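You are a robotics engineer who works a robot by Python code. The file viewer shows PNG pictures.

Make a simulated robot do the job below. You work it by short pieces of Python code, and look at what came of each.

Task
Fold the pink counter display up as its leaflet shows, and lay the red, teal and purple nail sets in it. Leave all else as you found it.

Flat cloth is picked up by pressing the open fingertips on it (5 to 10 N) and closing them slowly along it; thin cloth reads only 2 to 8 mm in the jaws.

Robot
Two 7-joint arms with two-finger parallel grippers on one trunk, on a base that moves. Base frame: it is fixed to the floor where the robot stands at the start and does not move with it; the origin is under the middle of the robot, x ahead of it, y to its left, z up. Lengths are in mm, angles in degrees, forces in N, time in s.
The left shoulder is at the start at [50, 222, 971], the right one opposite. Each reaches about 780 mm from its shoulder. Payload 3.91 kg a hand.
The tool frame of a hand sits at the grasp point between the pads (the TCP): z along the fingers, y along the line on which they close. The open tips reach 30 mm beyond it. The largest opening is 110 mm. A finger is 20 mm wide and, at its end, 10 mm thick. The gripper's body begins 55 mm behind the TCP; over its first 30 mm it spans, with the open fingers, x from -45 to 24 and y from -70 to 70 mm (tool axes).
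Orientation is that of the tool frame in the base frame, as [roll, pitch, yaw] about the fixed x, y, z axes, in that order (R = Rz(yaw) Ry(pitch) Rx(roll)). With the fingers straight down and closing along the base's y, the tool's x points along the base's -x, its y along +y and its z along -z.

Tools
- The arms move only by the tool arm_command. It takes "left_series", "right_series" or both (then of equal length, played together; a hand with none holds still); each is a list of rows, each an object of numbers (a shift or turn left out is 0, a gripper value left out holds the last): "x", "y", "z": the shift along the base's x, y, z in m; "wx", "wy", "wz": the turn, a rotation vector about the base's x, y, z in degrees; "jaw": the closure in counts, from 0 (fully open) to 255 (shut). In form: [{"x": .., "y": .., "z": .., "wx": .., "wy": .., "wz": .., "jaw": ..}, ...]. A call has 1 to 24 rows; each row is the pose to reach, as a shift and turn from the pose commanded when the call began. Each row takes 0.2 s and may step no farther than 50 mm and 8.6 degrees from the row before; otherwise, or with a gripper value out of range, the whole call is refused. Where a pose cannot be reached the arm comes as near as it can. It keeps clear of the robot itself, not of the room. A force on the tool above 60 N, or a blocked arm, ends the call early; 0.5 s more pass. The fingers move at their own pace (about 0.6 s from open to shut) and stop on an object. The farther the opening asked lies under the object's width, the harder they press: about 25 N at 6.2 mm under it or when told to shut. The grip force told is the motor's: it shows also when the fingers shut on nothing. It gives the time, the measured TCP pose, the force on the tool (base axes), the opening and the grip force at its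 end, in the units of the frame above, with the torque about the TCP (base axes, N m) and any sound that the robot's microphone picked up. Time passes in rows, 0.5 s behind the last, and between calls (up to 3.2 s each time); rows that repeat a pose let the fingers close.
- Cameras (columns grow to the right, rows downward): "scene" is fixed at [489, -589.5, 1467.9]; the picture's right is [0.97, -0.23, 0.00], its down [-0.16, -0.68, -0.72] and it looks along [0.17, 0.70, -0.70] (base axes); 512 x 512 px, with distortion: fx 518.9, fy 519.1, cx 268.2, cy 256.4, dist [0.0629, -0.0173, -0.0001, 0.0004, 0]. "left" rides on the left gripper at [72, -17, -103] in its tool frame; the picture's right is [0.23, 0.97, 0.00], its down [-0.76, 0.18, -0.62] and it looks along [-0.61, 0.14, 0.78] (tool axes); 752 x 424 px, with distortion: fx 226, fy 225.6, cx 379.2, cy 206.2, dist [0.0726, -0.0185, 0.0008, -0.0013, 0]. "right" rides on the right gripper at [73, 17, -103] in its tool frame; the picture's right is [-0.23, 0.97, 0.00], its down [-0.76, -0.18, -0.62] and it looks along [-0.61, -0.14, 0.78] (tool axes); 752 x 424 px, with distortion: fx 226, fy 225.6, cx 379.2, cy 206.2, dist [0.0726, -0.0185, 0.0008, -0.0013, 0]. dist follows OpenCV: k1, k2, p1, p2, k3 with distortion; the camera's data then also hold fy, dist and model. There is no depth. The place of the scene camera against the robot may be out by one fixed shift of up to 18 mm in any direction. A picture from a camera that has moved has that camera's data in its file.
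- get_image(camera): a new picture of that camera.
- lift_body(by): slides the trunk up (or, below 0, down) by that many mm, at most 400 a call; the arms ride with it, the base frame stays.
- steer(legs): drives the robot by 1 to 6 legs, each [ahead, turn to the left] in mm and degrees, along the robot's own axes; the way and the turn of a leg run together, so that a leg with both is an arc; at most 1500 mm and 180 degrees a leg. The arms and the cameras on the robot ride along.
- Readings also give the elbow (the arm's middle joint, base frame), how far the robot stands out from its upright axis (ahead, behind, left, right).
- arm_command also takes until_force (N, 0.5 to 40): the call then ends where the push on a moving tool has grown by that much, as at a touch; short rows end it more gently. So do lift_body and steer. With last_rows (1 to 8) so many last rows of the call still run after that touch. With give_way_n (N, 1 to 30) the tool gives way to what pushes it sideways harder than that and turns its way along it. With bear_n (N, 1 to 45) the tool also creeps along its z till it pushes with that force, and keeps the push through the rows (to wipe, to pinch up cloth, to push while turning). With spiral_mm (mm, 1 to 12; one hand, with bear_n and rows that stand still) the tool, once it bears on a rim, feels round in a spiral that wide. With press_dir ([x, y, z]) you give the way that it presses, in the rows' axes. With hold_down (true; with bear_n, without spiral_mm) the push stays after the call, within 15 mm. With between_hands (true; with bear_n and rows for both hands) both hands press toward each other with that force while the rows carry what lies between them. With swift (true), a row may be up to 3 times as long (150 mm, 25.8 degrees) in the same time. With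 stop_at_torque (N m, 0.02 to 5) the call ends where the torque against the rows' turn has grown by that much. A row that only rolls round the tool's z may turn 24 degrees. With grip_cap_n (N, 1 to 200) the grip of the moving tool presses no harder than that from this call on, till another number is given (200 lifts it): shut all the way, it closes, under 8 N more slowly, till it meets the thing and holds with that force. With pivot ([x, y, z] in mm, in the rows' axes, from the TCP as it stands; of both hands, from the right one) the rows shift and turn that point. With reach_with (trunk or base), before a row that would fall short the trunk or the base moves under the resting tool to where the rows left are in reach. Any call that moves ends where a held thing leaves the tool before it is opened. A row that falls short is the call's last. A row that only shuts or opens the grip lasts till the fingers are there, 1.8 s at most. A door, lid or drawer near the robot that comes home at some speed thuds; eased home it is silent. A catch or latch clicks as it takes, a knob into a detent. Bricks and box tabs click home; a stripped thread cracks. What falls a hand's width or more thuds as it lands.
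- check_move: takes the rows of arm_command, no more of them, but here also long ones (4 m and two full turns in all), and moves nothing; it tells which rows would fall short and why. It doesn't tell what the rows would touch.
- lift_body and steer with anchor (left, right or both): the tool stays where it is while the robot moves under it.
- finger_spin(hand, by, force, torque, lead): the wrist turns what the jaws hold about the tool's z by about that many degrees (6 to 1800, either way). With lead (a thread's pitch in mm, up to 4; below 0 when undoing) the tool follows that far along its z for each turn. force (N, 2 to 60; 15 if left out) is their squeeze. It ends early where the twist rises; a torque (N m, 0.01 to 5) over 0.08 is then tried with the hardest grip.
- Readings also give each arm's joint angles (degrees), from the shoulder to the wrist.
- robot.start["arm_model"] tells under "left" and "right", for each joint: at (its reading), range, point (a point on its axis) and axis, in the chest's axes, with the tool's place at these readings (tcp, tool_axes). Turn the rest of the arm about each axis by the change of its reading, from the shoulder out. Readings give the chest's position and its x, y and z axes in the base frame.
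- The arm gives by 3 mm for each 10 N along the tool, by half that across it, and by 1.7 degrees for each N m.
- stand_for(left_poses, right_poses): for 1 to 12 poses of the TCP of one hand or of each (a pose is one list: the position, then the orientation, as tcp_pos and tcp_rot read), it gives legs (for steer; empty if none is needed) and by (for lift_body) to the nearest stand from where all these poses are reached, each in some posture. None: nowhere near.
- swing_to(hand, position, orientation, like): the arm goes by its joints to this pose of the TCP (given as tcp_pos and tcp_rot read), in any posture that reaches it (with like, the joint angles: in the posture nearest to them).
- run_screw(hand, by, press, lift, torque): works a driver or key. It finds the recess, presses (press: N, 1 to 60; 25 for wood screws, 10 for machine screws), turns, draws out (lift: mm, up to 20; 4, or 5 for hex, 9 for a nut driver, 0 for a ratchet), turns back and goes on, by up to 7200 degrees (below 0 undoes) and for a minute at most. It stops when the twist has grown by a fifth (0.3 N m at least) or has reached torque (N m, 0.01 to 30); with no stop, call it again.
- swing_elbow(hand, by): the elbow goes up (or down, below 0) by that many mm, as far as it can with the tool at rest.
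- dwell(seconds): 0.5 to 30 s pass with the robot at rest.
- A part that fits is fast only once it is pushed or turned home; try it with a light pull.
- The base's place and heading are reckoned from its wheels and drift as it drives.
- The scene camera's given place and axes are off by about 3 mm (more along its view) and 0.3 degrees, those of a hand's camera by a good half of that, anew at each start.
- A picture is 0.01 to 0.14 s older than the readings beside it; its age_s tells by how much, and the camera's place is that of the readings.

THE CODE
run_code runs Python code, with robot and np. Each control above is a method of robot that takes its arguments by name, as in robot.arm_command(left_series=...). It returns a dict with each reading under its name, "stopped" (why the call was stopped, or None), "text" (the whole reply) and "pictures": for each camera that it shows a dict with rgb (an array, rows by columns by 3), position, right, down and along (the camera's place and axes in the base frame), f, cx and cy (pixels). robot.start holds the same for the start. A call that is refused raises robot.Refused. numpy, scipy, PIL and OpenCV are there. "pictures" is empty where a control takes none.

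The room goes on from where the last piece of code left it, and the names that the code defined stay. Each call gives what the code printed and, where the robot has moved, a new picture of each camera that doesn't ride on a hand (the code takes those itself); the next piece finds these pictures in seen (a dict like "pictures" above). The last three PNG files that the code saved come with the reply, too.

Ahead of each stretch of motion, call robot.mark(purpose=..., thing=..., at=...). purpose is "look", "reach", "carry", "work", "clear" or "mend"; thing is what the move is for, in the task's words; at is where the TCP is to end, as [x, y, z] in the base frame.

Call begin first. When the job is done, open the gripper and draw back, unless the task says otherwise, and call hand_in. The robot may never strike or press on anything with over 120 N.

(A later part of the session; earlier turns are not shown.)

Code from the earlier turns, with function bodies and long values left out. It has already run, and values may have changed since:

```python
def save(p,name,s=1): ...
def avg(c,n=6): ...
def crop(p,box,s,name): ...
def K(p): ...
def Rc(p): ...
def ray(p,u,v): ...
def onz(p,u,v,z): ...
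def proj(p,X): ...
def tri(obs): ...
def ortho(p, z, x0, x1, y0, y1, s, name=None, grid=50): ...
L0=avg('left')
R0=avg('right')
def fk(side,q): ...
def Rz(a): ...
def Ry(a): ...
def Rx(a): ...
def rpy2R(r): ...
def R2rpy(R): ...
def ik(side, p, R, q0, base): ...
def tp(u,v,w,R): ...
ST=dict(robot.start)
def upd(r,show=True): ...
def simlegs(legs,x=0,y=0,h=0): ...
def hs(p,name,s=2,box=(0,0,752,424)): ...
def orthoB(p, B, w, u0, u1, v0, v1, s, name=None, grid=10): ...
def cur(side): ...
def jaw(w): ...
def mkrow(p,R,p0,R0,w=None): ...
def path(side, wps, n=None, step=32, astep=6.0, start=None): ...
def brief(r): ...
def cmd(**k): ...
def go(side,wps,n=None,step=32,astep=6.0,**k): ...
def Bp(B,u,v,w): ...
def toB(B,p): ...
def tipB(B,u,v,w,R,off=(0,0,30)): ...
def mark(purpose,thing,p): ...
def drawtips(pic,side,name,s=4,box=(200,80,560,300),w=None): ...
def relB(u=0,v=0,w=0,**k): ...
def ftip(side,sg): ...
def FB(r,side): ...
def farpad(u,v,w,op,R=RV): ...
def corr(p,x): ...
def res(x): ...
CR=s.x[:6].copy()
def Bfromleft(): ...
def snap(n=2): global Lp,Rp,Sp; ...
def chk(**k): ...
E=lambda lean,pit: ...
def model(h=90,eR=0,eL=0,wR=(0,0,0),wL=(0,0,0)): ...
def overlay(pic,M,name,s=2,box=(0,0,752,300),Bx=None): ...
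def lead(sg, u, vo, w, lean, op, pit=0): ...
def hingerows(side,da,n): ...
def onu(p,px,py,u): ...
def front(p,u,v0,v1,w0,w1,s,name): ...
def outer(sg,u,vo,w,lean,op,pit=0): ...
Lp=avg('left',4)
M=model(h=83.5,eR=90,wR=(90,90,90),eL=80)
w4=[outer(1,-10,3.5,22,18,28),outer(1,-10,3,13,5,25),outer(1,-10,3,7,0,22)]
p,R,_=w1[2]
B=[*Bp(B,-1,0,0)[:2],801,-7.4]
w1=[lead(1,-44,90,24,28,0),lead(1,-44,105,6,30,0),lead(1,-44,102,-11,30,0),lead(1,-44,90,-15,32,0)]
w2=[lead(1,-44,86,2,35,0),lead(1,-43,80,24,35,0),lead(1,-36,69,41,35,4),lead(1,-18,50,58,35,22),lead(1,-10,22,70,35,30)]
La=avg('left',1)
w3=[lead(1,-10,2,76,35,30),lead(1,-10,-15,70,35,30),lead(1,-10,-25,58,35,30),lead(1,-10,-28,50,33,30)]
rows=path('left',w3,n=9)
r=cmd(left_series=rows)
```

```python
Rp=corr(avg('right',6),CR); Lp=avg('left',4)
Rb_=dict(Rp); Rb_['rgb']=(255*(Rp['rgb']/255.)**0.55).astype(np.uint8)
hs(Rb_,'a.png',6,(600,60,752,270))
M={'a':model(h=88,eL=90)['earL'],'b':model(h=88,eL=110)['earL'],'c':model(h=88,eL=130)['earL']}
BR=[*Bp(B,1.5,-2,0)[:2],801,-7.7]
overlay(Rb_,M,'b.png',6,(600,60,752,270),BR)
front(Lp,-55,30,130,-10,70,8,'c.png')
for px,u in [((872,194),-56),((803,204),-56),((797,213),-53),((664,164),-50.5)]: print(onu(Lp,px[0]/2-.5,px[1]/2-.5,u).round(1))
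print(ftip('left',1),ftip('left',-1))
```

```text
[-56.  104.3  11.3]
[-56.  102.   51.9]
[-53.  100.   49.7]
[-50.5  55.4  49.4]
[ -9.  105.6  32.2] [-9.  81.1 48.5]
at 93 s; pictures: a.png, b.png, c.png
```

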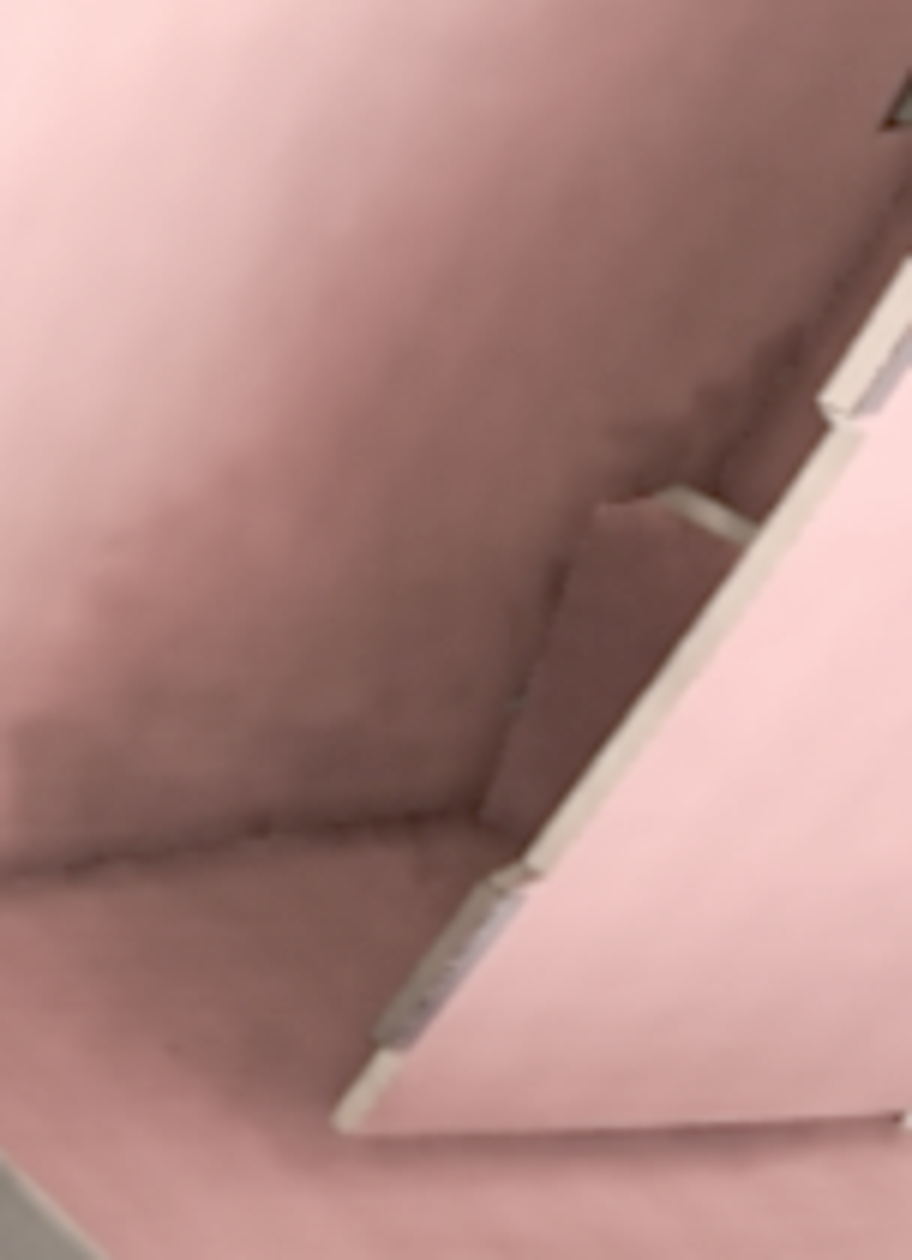

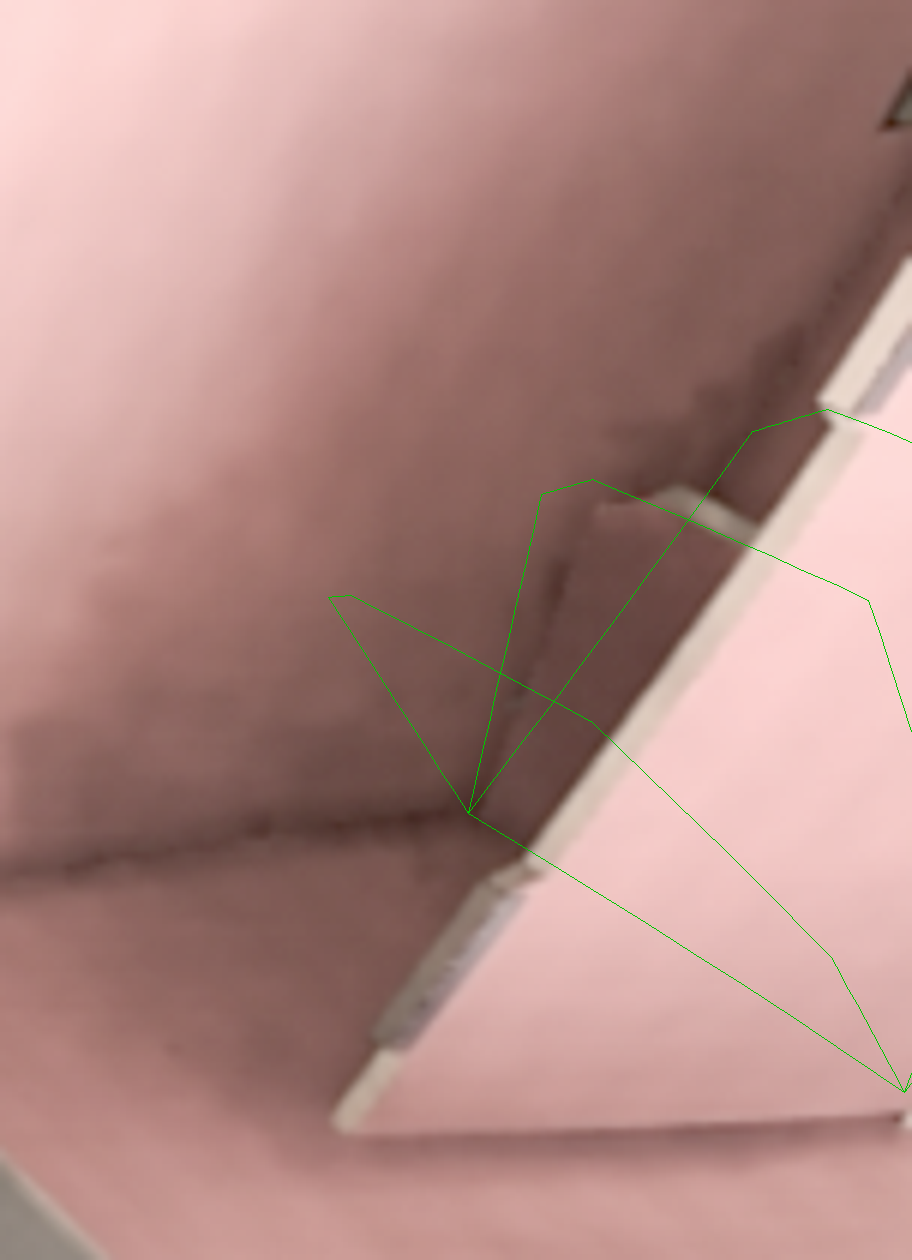

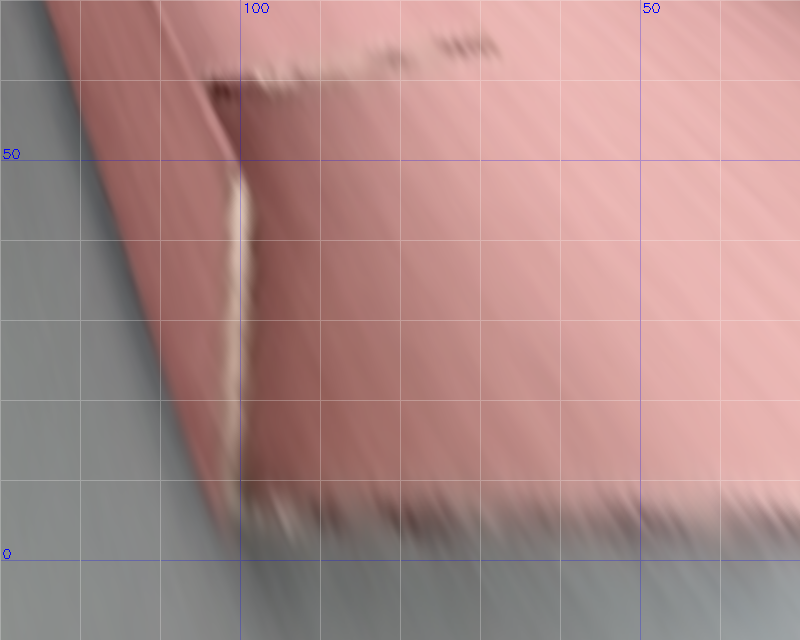

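```python
# commanded pose is the last waypoint; rows are relative to it
pc,Rc_,_=w3[-1]
wm=outer(1,-10,5.5,38,37,30)
mark('mend','left ear of the pink counter display',wm[0])
r=cmd(left_series=path('left',[wm[:2]],n=3,start=(pc,Rc_)));print(FB(r,'left'),ftip('left',1))
snap(3); Rb_=dict(Rp); Rb_['rgb']=(255*(Rp['rgb']/255.)**0.55).astype(np.uint8); overlay(Rb_,M,'c.png',5,(600,60,752,270),BR)
```

```text
t 94.3 stopped: None
  left [578.8, 317.5, 873.2] [-142.6, 0.1, 172.7] F [-0.6, 0.4, 0.8] T [-0.05, 0.04, 0.0] w 29.4 0.0 q [77, 56, -97, 107, -68, 53, -153]
  right [551.3, 107.5, 835.9] [179.9, 0.2, 172.6] F [-0.5, -1.1, 5.4] T [-0.02, -0.05, -0.1] w 6.2 14.6 q [93, 26, -116, 113, -98, 66, -82]
  >> right_still pressing with: 7
  >> left joints allow a turn about the tool's z of: [20.0, -350.0]
[-0.65  0.32  0.8 ] [ -9.8 105.3  39.4]
at 94 s; pictures: scene, a.png, b.png, c.png
```

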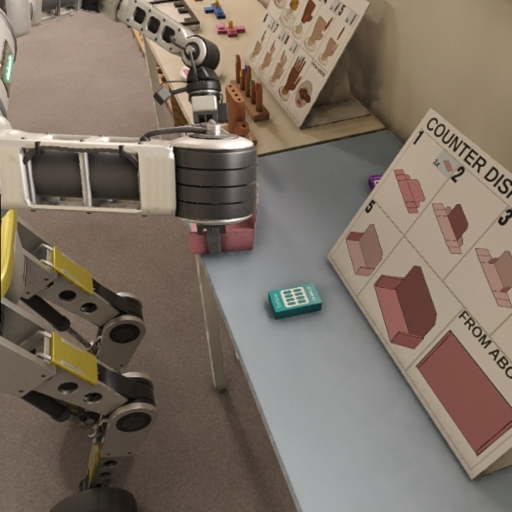

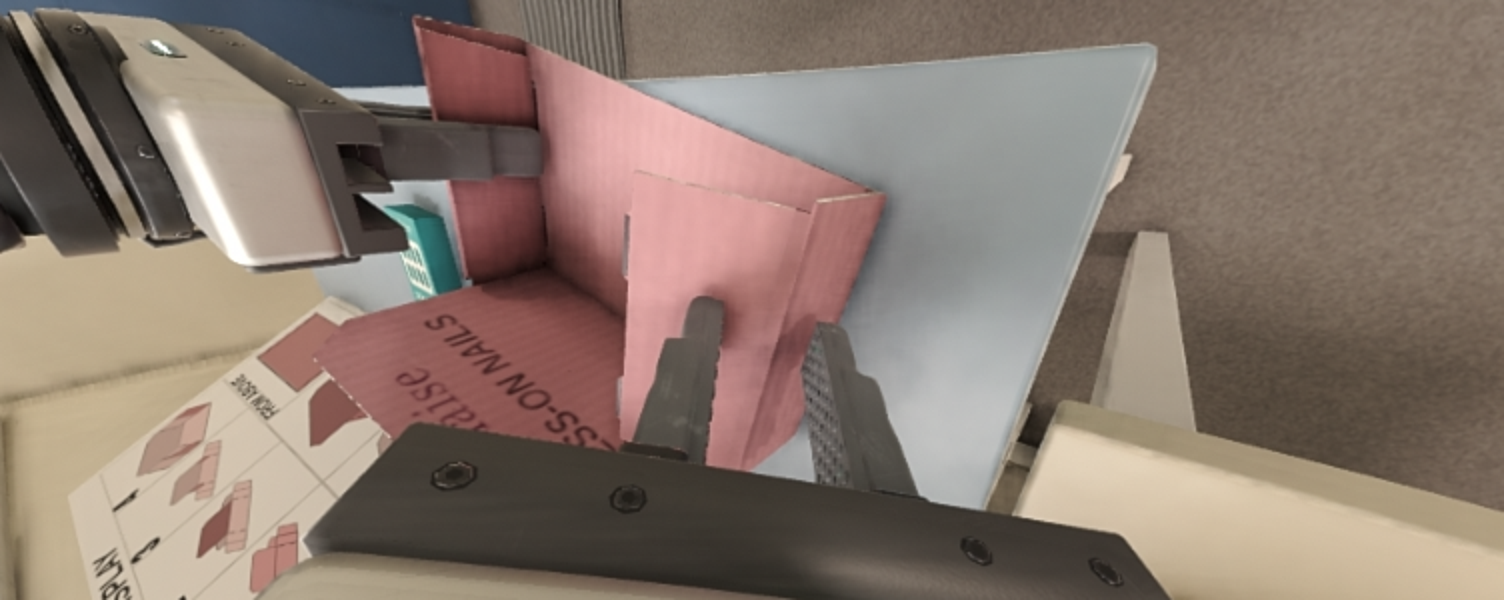

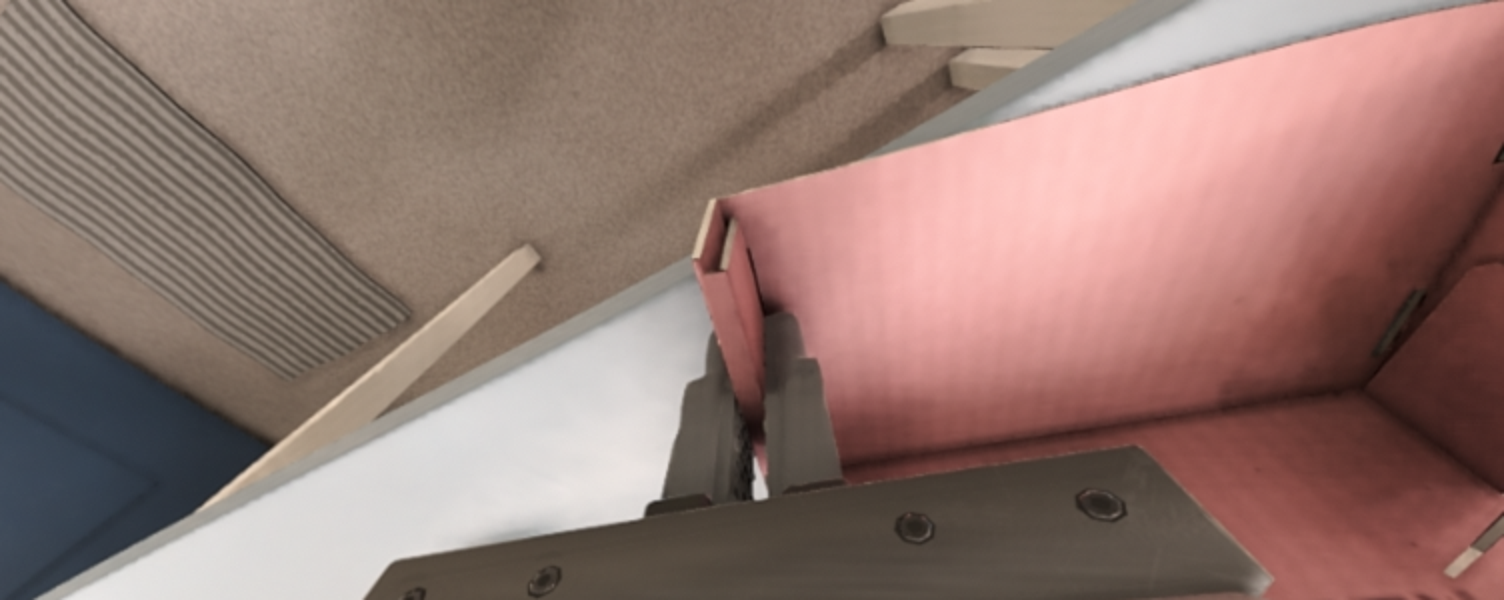

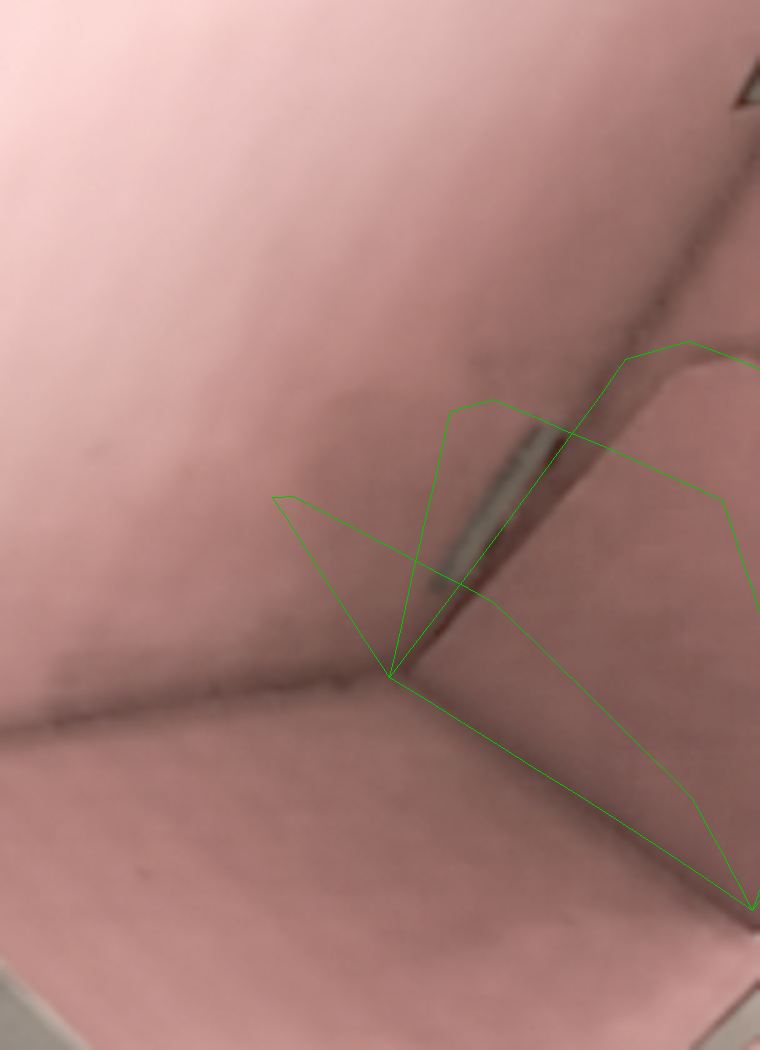

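```python
w4=[outer(1,-10,3.3,30,31,30),outer(1,-10,2.6,22,18,28),outer(1,-10,2.3,13,5,25),outer(1,-10,2.3,7,0,22)]
rows=path('left',w4,n=10); chk(left_series=rows)
mark('work','left side of the pink counter display',w4[-1][0])
r=cmd(left_series=rows,until_force=9);print(FB(r,'left'),ftip('left',1))
snap(); overlay(Lp,model(h=86,eR=90,wR=(90,90,90),eL=90,wL=(90,80,80)),'c.png',4,(190,30,560,270))
```

```text
t 96.9 stopped: None
  left [575.6, 300.1, 838.2] [-180.0, 0.1, 172.7] F [0.6, -2.8, 1.1] T [-0.11, 0.03, 0.0] w 22.2 1.1 q [88, 34, -111, 109, -99, 70, -113]
  right [551.3, 107.5, 835.8] [179.8, 0.1, 172.6] F [0.4, 0.6, 8.3] T [0.01, 0.0, -0.08] w 6.2 15.2 q [93, 26, -117, 113, -98, 66, -82]
  >> right_still pressing with: 7
  >> left joints allow a turn about the tool's z of: [60.0, -290.0]
[ 0.96 -2.7   1.1 ] [-10.7 105.2   7.2]
at 97 s; pictures: scene, a.png, b.png, c.png
```

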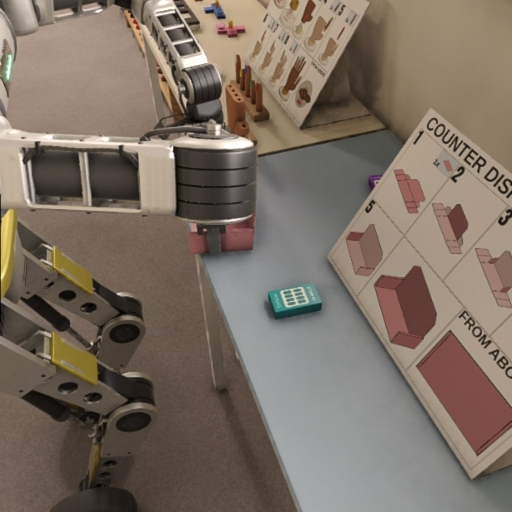

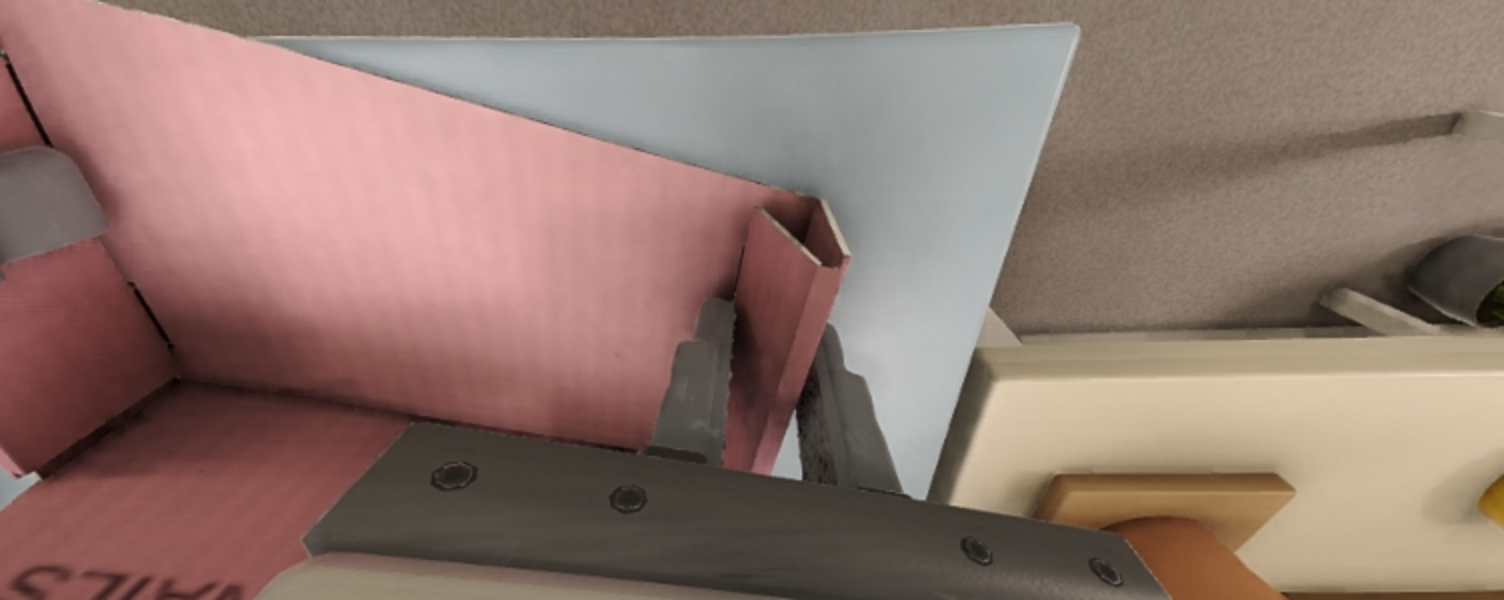

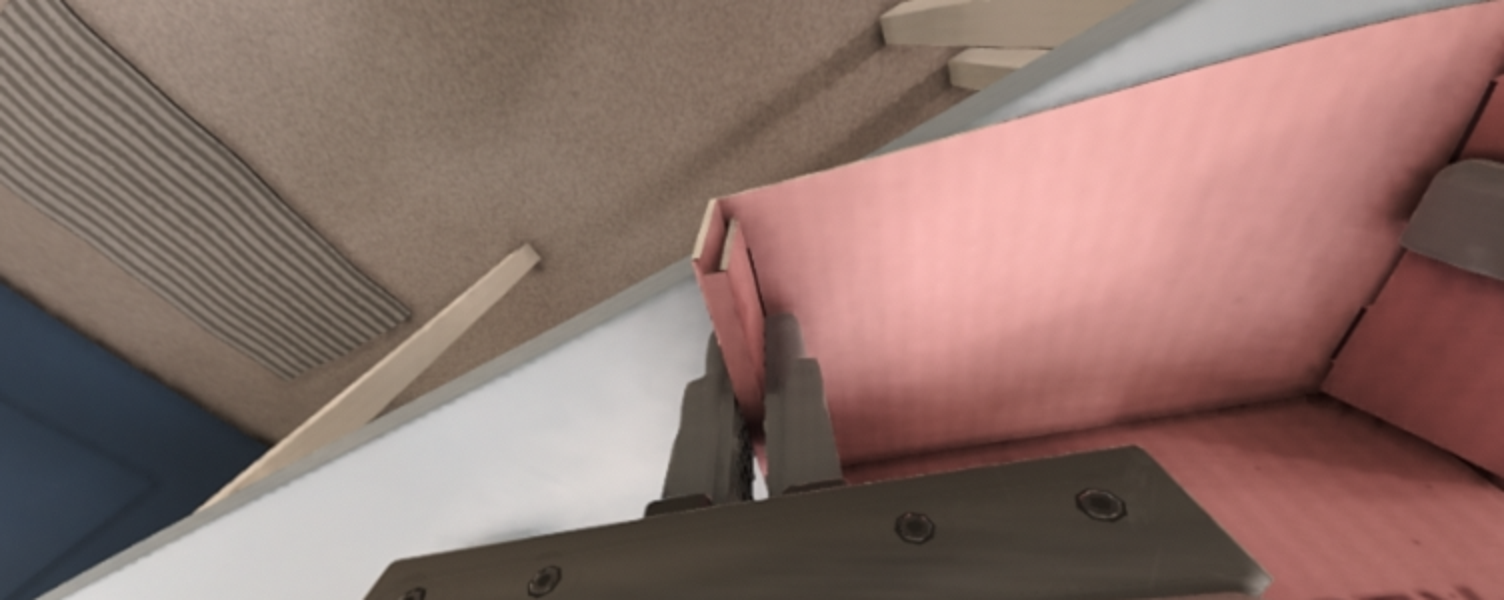

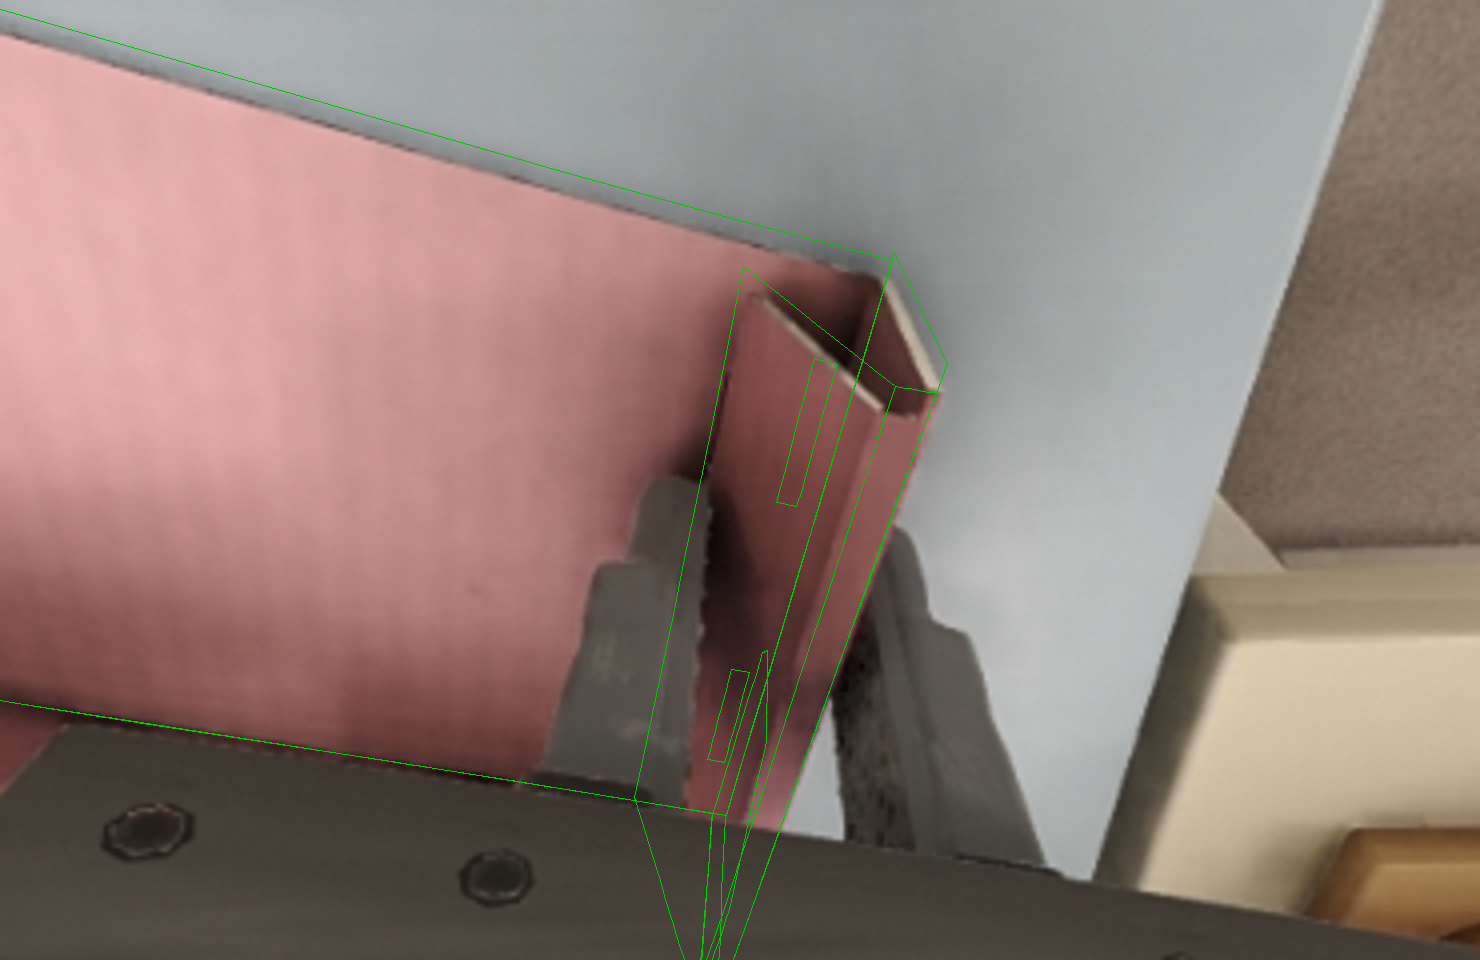

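```python
mark('work','left side of the pink counter display',cur('left')[0]+Rz(B[3])@[0,5,-1.5])
rows=[relB(0,2.5,-1.5,jaw=jaw(16)),relB(0,5,-1.5,jaw=jaw(12)),relB(0,5,-1.5,jaw=255)]
r=cmd(left_series=rows,grip_cap_n=14);print(FB(r,'left'),ftip('left',1)); print(r['text'][:200])
snap(3); hs(Lp,'c.png',8,(320,70,460,230))
```

```text
t 98.1 stopped: None
  left [575.9, 303.3, 837.2] [-179.9, -0.1, 172.4] F [0.6, -4.8, 4.2] T [-0.05, 0.14, 0.04] w 5.8 15.4 q [88, 35, -111, 109, -99, 70, -114]
  right [551.1, 108.9, 835.5] [179.8, 0.1, 172.6] F [-0.2, 1.1, 6.1] T [0.01, -0.03, -0.08] w 6.2 15.5 q [93, 25, -116, 113, -98, 66, -82]
  >> right_still pressing with: 7
  >> left joints allow a turn about the tool's z of: [50.0, -290.0]
[ 1.21 -4.68  4.2 ] [-10.9 100.2   6.2]
time: 98.1
left_tcp_pos: [575.9, 303.3, 837.2]
left_tcp_rot: [-179.9, -0.1, 172.4]
left_force: [0.6, -4.8, 4.2]
left_torque: [-0.05, 0.14, 0.04]
left_grip_width: 5.8
left_grasp_force: 15.4
left_joint
at 98 s; pictures: scene, a.png, b.png, c.png
```

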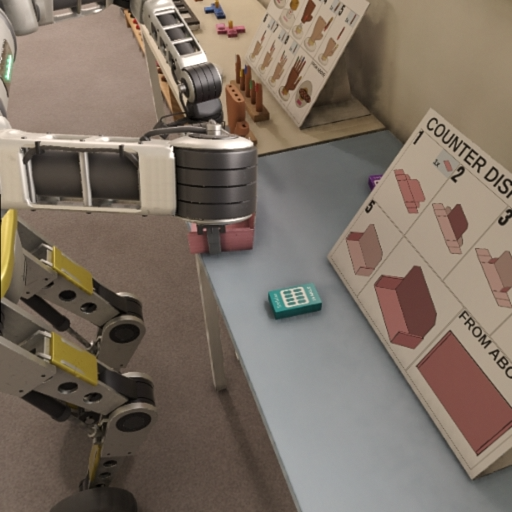

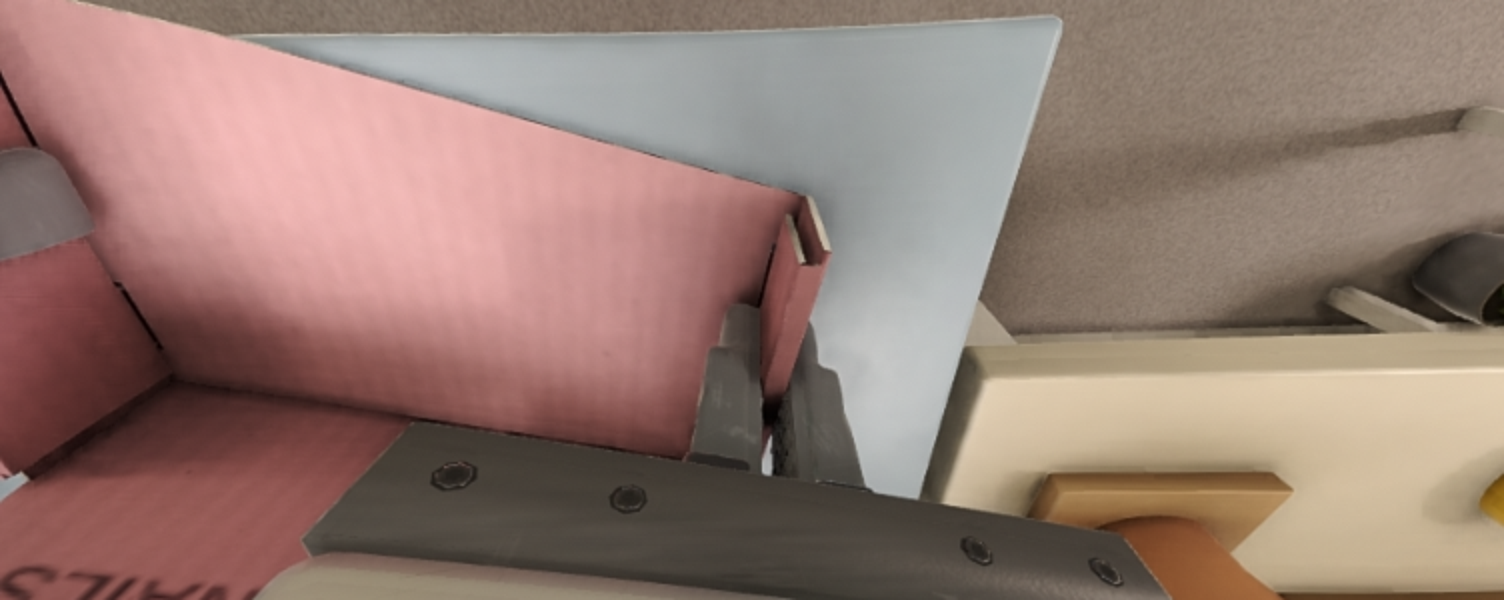

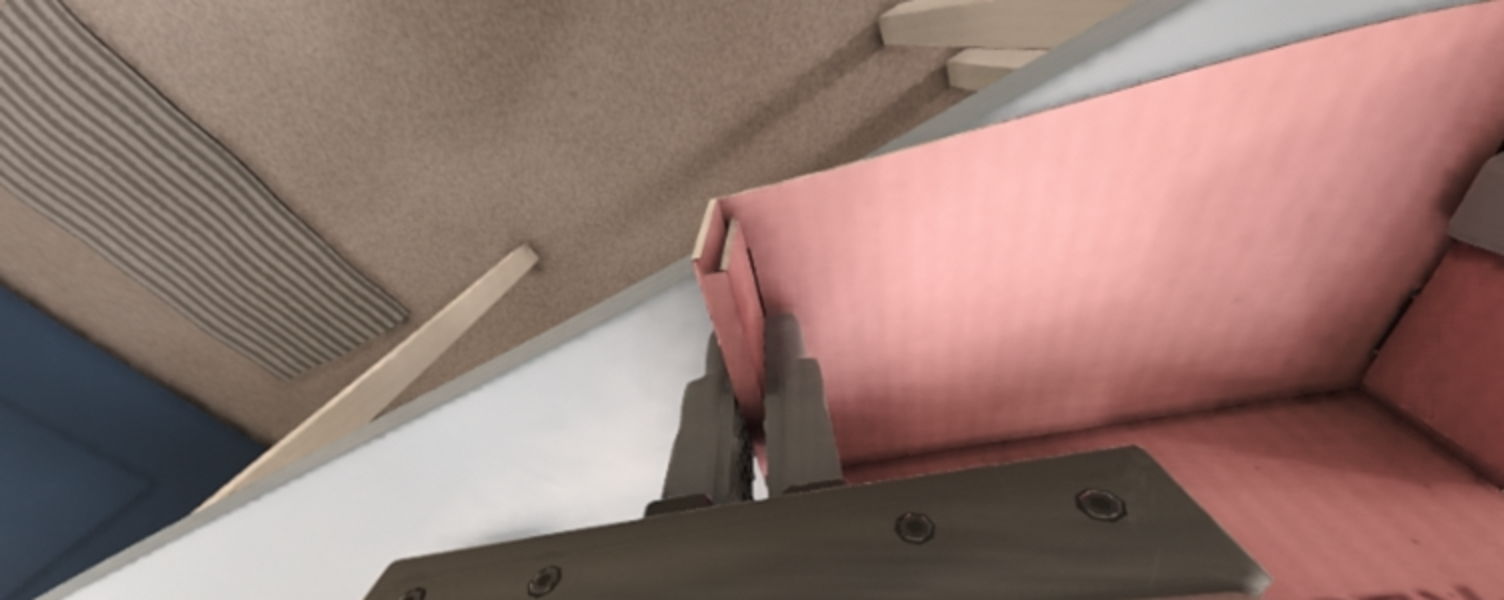

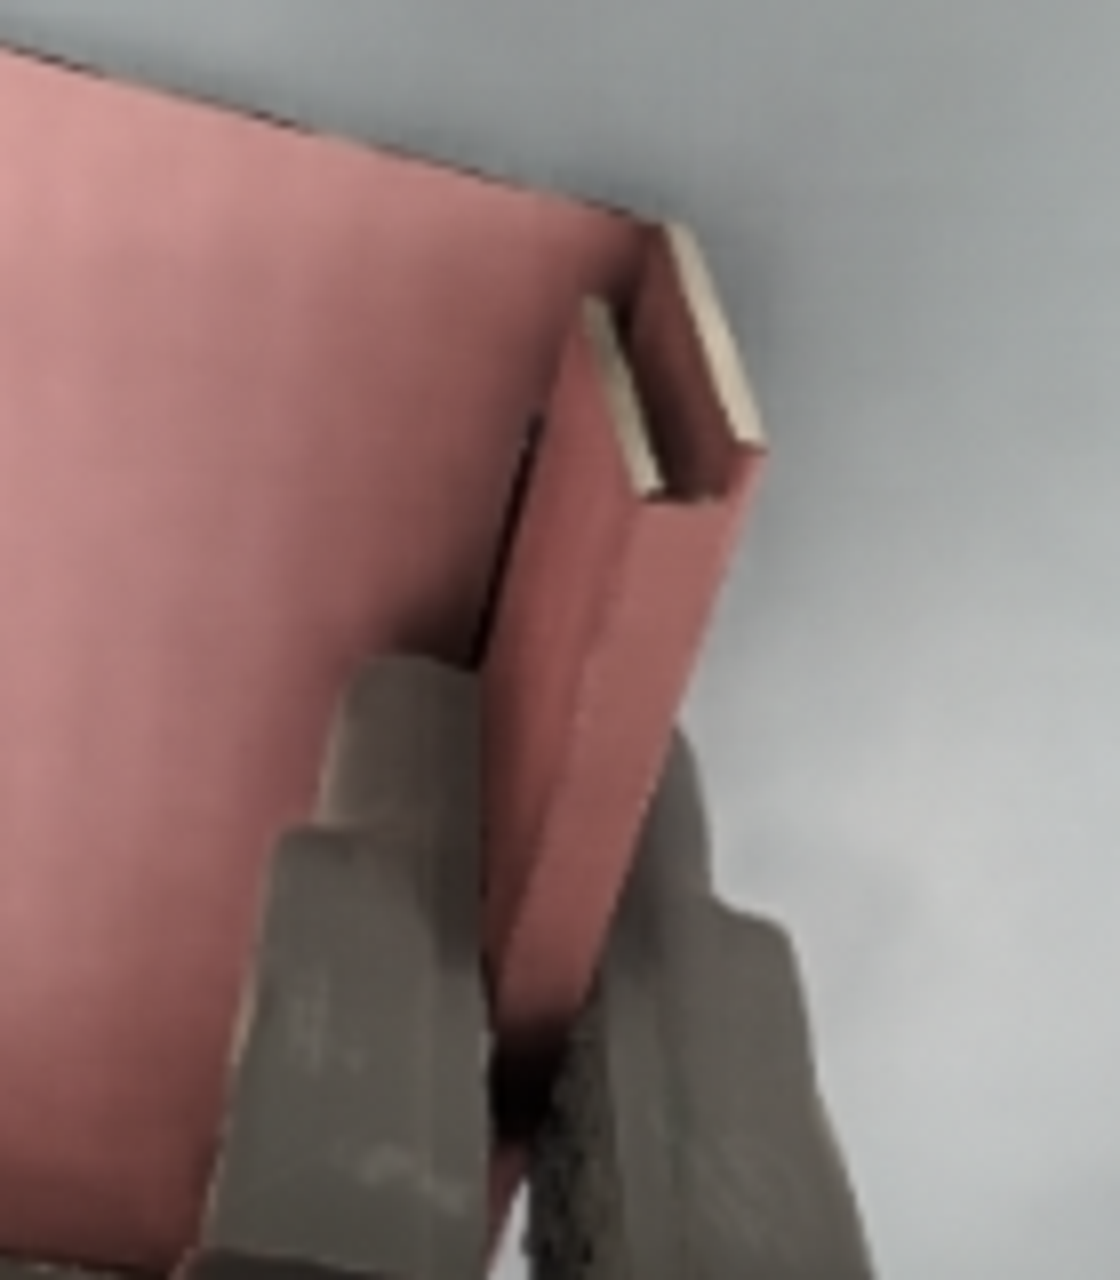

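```python
pl,Rl=cur('left');pr,Rr=cur('right')
B=[*(((pl+pr)/2)[:2]+(Rz(-7.5)@[12.5,0,0])[:2]),801,-7.5];print(B)
B1=[618,204,801,0]
def mv(p,R,s,dz,dv):
    Bs=list(np.array(B)*(1-s)+np.array(B1)*s); return Bp(Bs,*(toB(B,p)+[0,dv,dz])),Rz(7.5*s)@R
rl=path('left',[mv(pl,Rl,.15,4.5,-1),mv(pl,Rl,.85,4.5,-1),mv(pl,Rl,1,0.5,-1)],n=7); rr=path('right',[mv(pr,Rr,.15,5,0),mv(pr,Rr,.85,5,0),mv(pr,Rr,1,1,0)],n=7)
chk(left_series=rl,right_series=rr)
mark('carry','pink counter display',mv(pl,Rl,1,0,0)[0])
cmd(left_series=rl,right_series=rr)
B=B1
mark('clear','pink counter display',cur('left')[0]+[0,0,60])
r=cmd(left_series=[dict(jaw=jaw(34))],right_series=[dict(jaw=jaw(34))])
snap(3); overlay(Lp,model(h=86,eR=90,wR=(90,90,90),eL=90,wL=(90,90,90)),'c.png')
```

```text
[np.float64(575.8930607671726), np.float64(204.46842259724937), 801, -7.5]
t 100.1 stopped: None
  left [605.8, 302.3, 836.6] [180.0, 0.4, -180.0] F [-0.8, -1.8, 3.7] T [-0.07, -0.25, 0.01] w 5.8 15.0 q [88, 33, -110, 102, -97, 70, -112]
  right [606.3, 105.8, 837.0] [179.9, 0.5, -179.8] F [-1.9, 1.9, 3.7] T [0.06, -0.19, -0.07] w 6.2 14.2 q [92, 24, -115, 101, -94, 66, -101]
  >> left joints allow a turn about the tool's z of: [60.0, -280.0]
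  >> right joints allow a turn about the tool's z of: [270.0, -70.0]
t 101.1 stopped: None
  left [605.9, 302.6, 836.6] [-179.9, 0.4, -179.9] F [0.1, 0.4, 0.7] T [0.0, 0.01, 0.0] w 33.9 0.1 q [88, 33, -110, 102, -97, 70, -111]
  right [606.6, 105.7, 837.1] [179.9, 0.5, -179.8] F [-0.1, 0.3, 0.2] T [0.02, -0.04, 0.05] w 34.1 0.1 q [92, 25, -115, 101, -94, 66, -101]
  >> left_mean force: [-0.07, -0.22, -0.59]
  >> right_mean force: [-0.05, 0.54, -0.02]
  >> left joints allow a turn about the tool's z of: [60.0, -290.0]
  >> right joints allow a turn about the tool's z of: [270.0, -70.0]
at 101 s; pictures: scene, a.png, b.png, c.png
```

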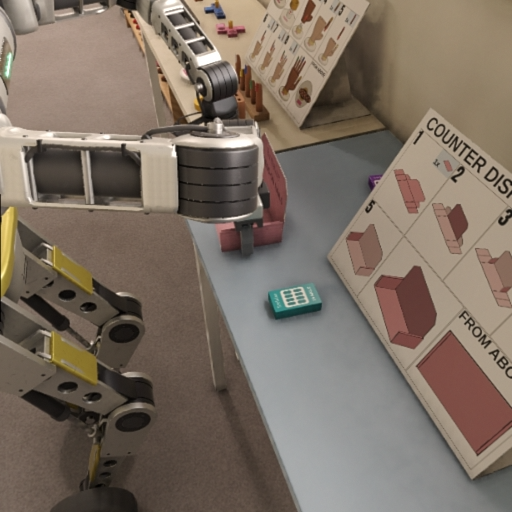

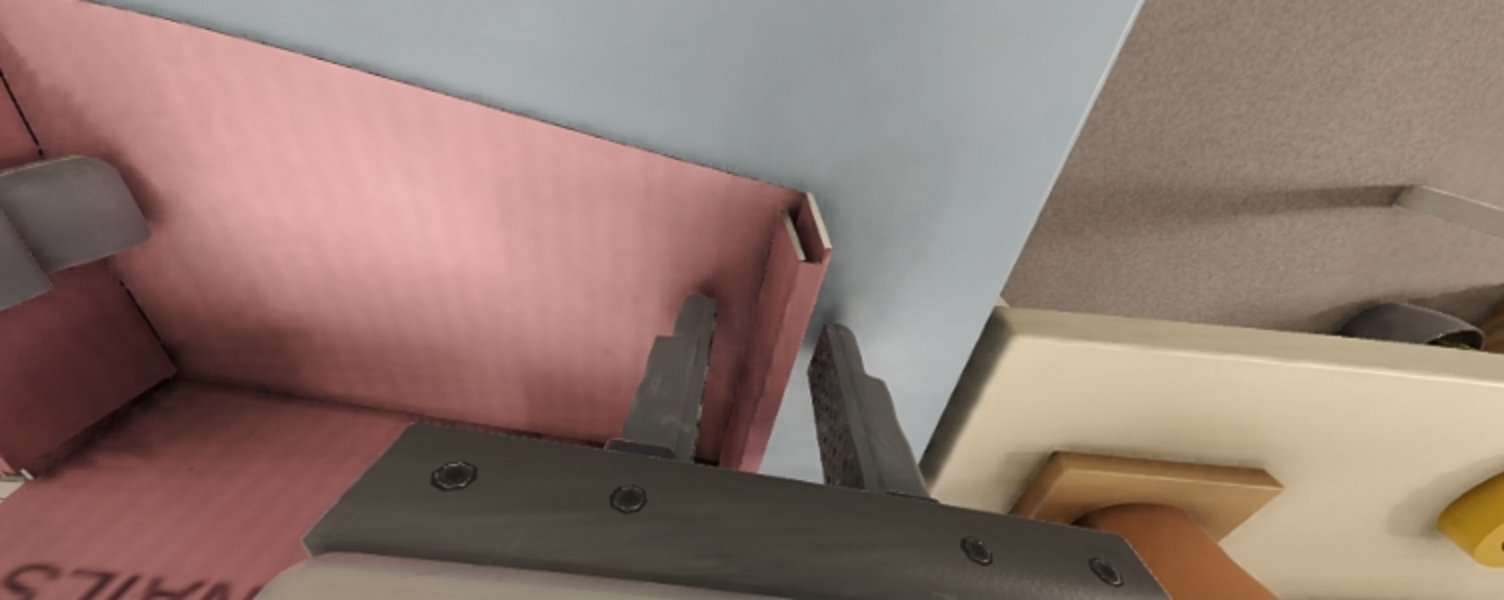

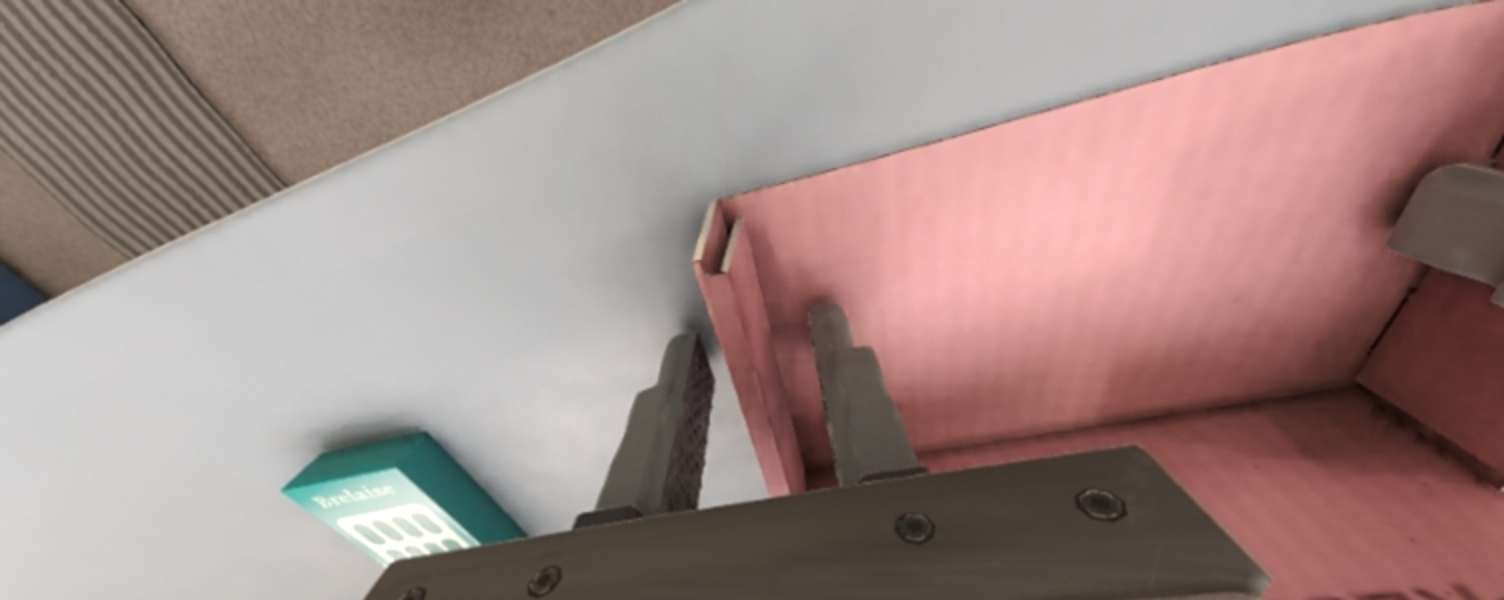

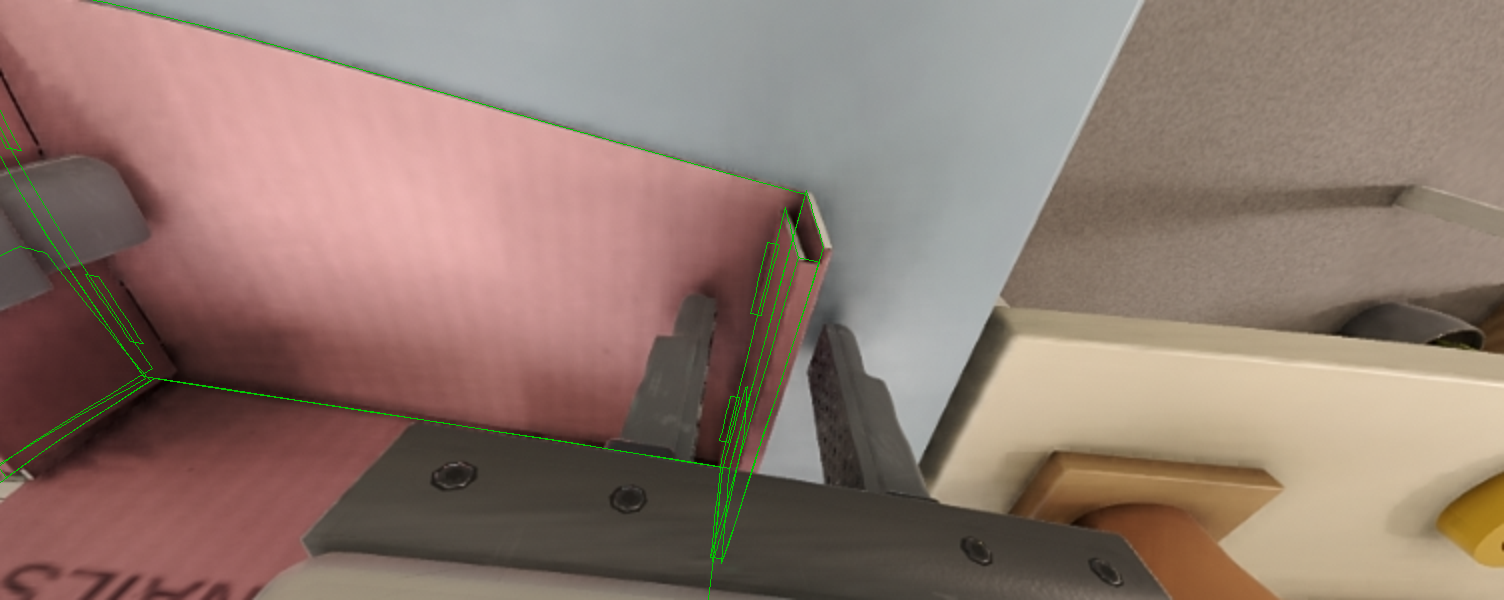

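```python
base=(*ST['chest position'],2.6)
def campose(side,p,R):
    ref=L0 if side=='left' else R0; p0=np.array(robot.start[side+'_tcp_pos']);Rr=rpy2R(robot.start[side+'_tcp_rot']); c=dict(ref); Q=R@Rr.T
    c['position']=p+Q@(ref['position']-p0)
    for k in('right','down','along'): c[k]=Q@ref[k]
    return c
T=[(1000,-100,810),(1020,-400,810),(1100,-400,810),(920,195,820),(700,1300,810),(900,1300,810)]
for pos,yw,ln,pt in [((800,310,1030),0,0,30),((800,310,1030),0,-20,30),((800,310,1030),-20,-20,30),((830,300,1030),-25,-15,25)]:
    R=Rz(yw)@E(ln,pt); c=campose('left',np.array(pos,float),R); q,e,m,el=ik('left',pos,R,np.array(ST['left_joint angles']),base)
    print(pos,yw,ln,pt,c['position'].round(),proj(c,T).round().tolist(),q.round(),round(e,1))
```

```text
(800, 310, 1030) 0 0 30 [ 684.  293. 1084.] [[80.0, 54.0], [-1000.0, -1000.0], [-50.0, 71.0], [293.0, 69.0], [-1000.0, -1000.0], [-1000.0, -1000.0]] [ 101.   26.  -98.   78. -103.   70. -127.] 0.0
(800, 310, 1030) 0 -20 30 [ 684.  312. 1086.] [[197.0, 19.0], [53.0, -50.0], [89.0, -2.0], [356.0, 72.0], [-1000.0, -1000.0], [-1000.0, -1000.0]] [  94.   34.  -89.   81.  -96.   59. -129.] 0.0
(800, 310, 1030) -20 -20 30 [ 692.  352. 1086.] [[269.0, 107.0], [185.0, 88.0], [209.0, 114.0], [381.0, 106.0], [-1000.0, -1000.0], [-1000.0, -1000.0]] [  86.   33.  -75.   72.  -88.   67. -160.] 0.0
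(830, 300, 1030) -25 -15 25 [ 730.  347. 1096.] [[263.0, 133.0], [182.0, 129.0], [207.0, 152.0], [375.0, 108.0], [-1000.0, -1000.0], [-1000.0, -1000.0]] [  88.   21.  -73.   55.  -90.   75. -172.] 4.7
at 101 s; pictures: none, as the robot has not moved
```

```python
pl,Rl=cur('left');pr,Rr=cur('right')
pk=np.array([810,315,1020.]);Rk=Rz(-17)@E(-10,20); print(proj(campose('left',pk,Rk),T[:4]).round())
rl=path('left',[(pl+[-2,2,60],Rl,34),(pl+[25,10,155],Rz(-5)@E(-4,10),50),(pk,Rk,75)],n=12)
rr=path('right',[(pr+[-3,-2,60],Rr,34),(np.array([570,50,960.]),Rr,70)],n=8); rr+=[rr[-1]]*4
chk(left_series=rl,right_series=rr)
mark('look','red nail set',pk)
r=cmd(left_series=rl,right_series=rr,grip_cap_n=15)
snap(3);hs(Lp,'a.png')
```

```text
[[215. 142.]
 [108. 133.]
 [141. 159.]
 [341. 127.]]
t 104.1 stopped: None
  left [809.8, 314.7, 1019.0] [-169.5, 19.0, 166.7] F [-0.3, -0.2, 0.7] T [0.02, 0.04, 0.0] w 76.0 0.0 q [96, 24, -92, 60, -82, 72, -162]
  right [570.0, 49.1, 956.2] [-179.6, 0.0, -179.7] F [0.5, -0.6, 0.3] T [-0.03, -0.01, -0.01] w 70.0 0.1 q [107, 40, -109, 119, -82, 77, -102]
  >> left joints allow a turn about the tool's z of: [10.0, -340.0]
  >> right joints allow a turn about the tool's z of: [290.0, -70.0]
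at 104 s; pictures: scene, b.png, a.png
```

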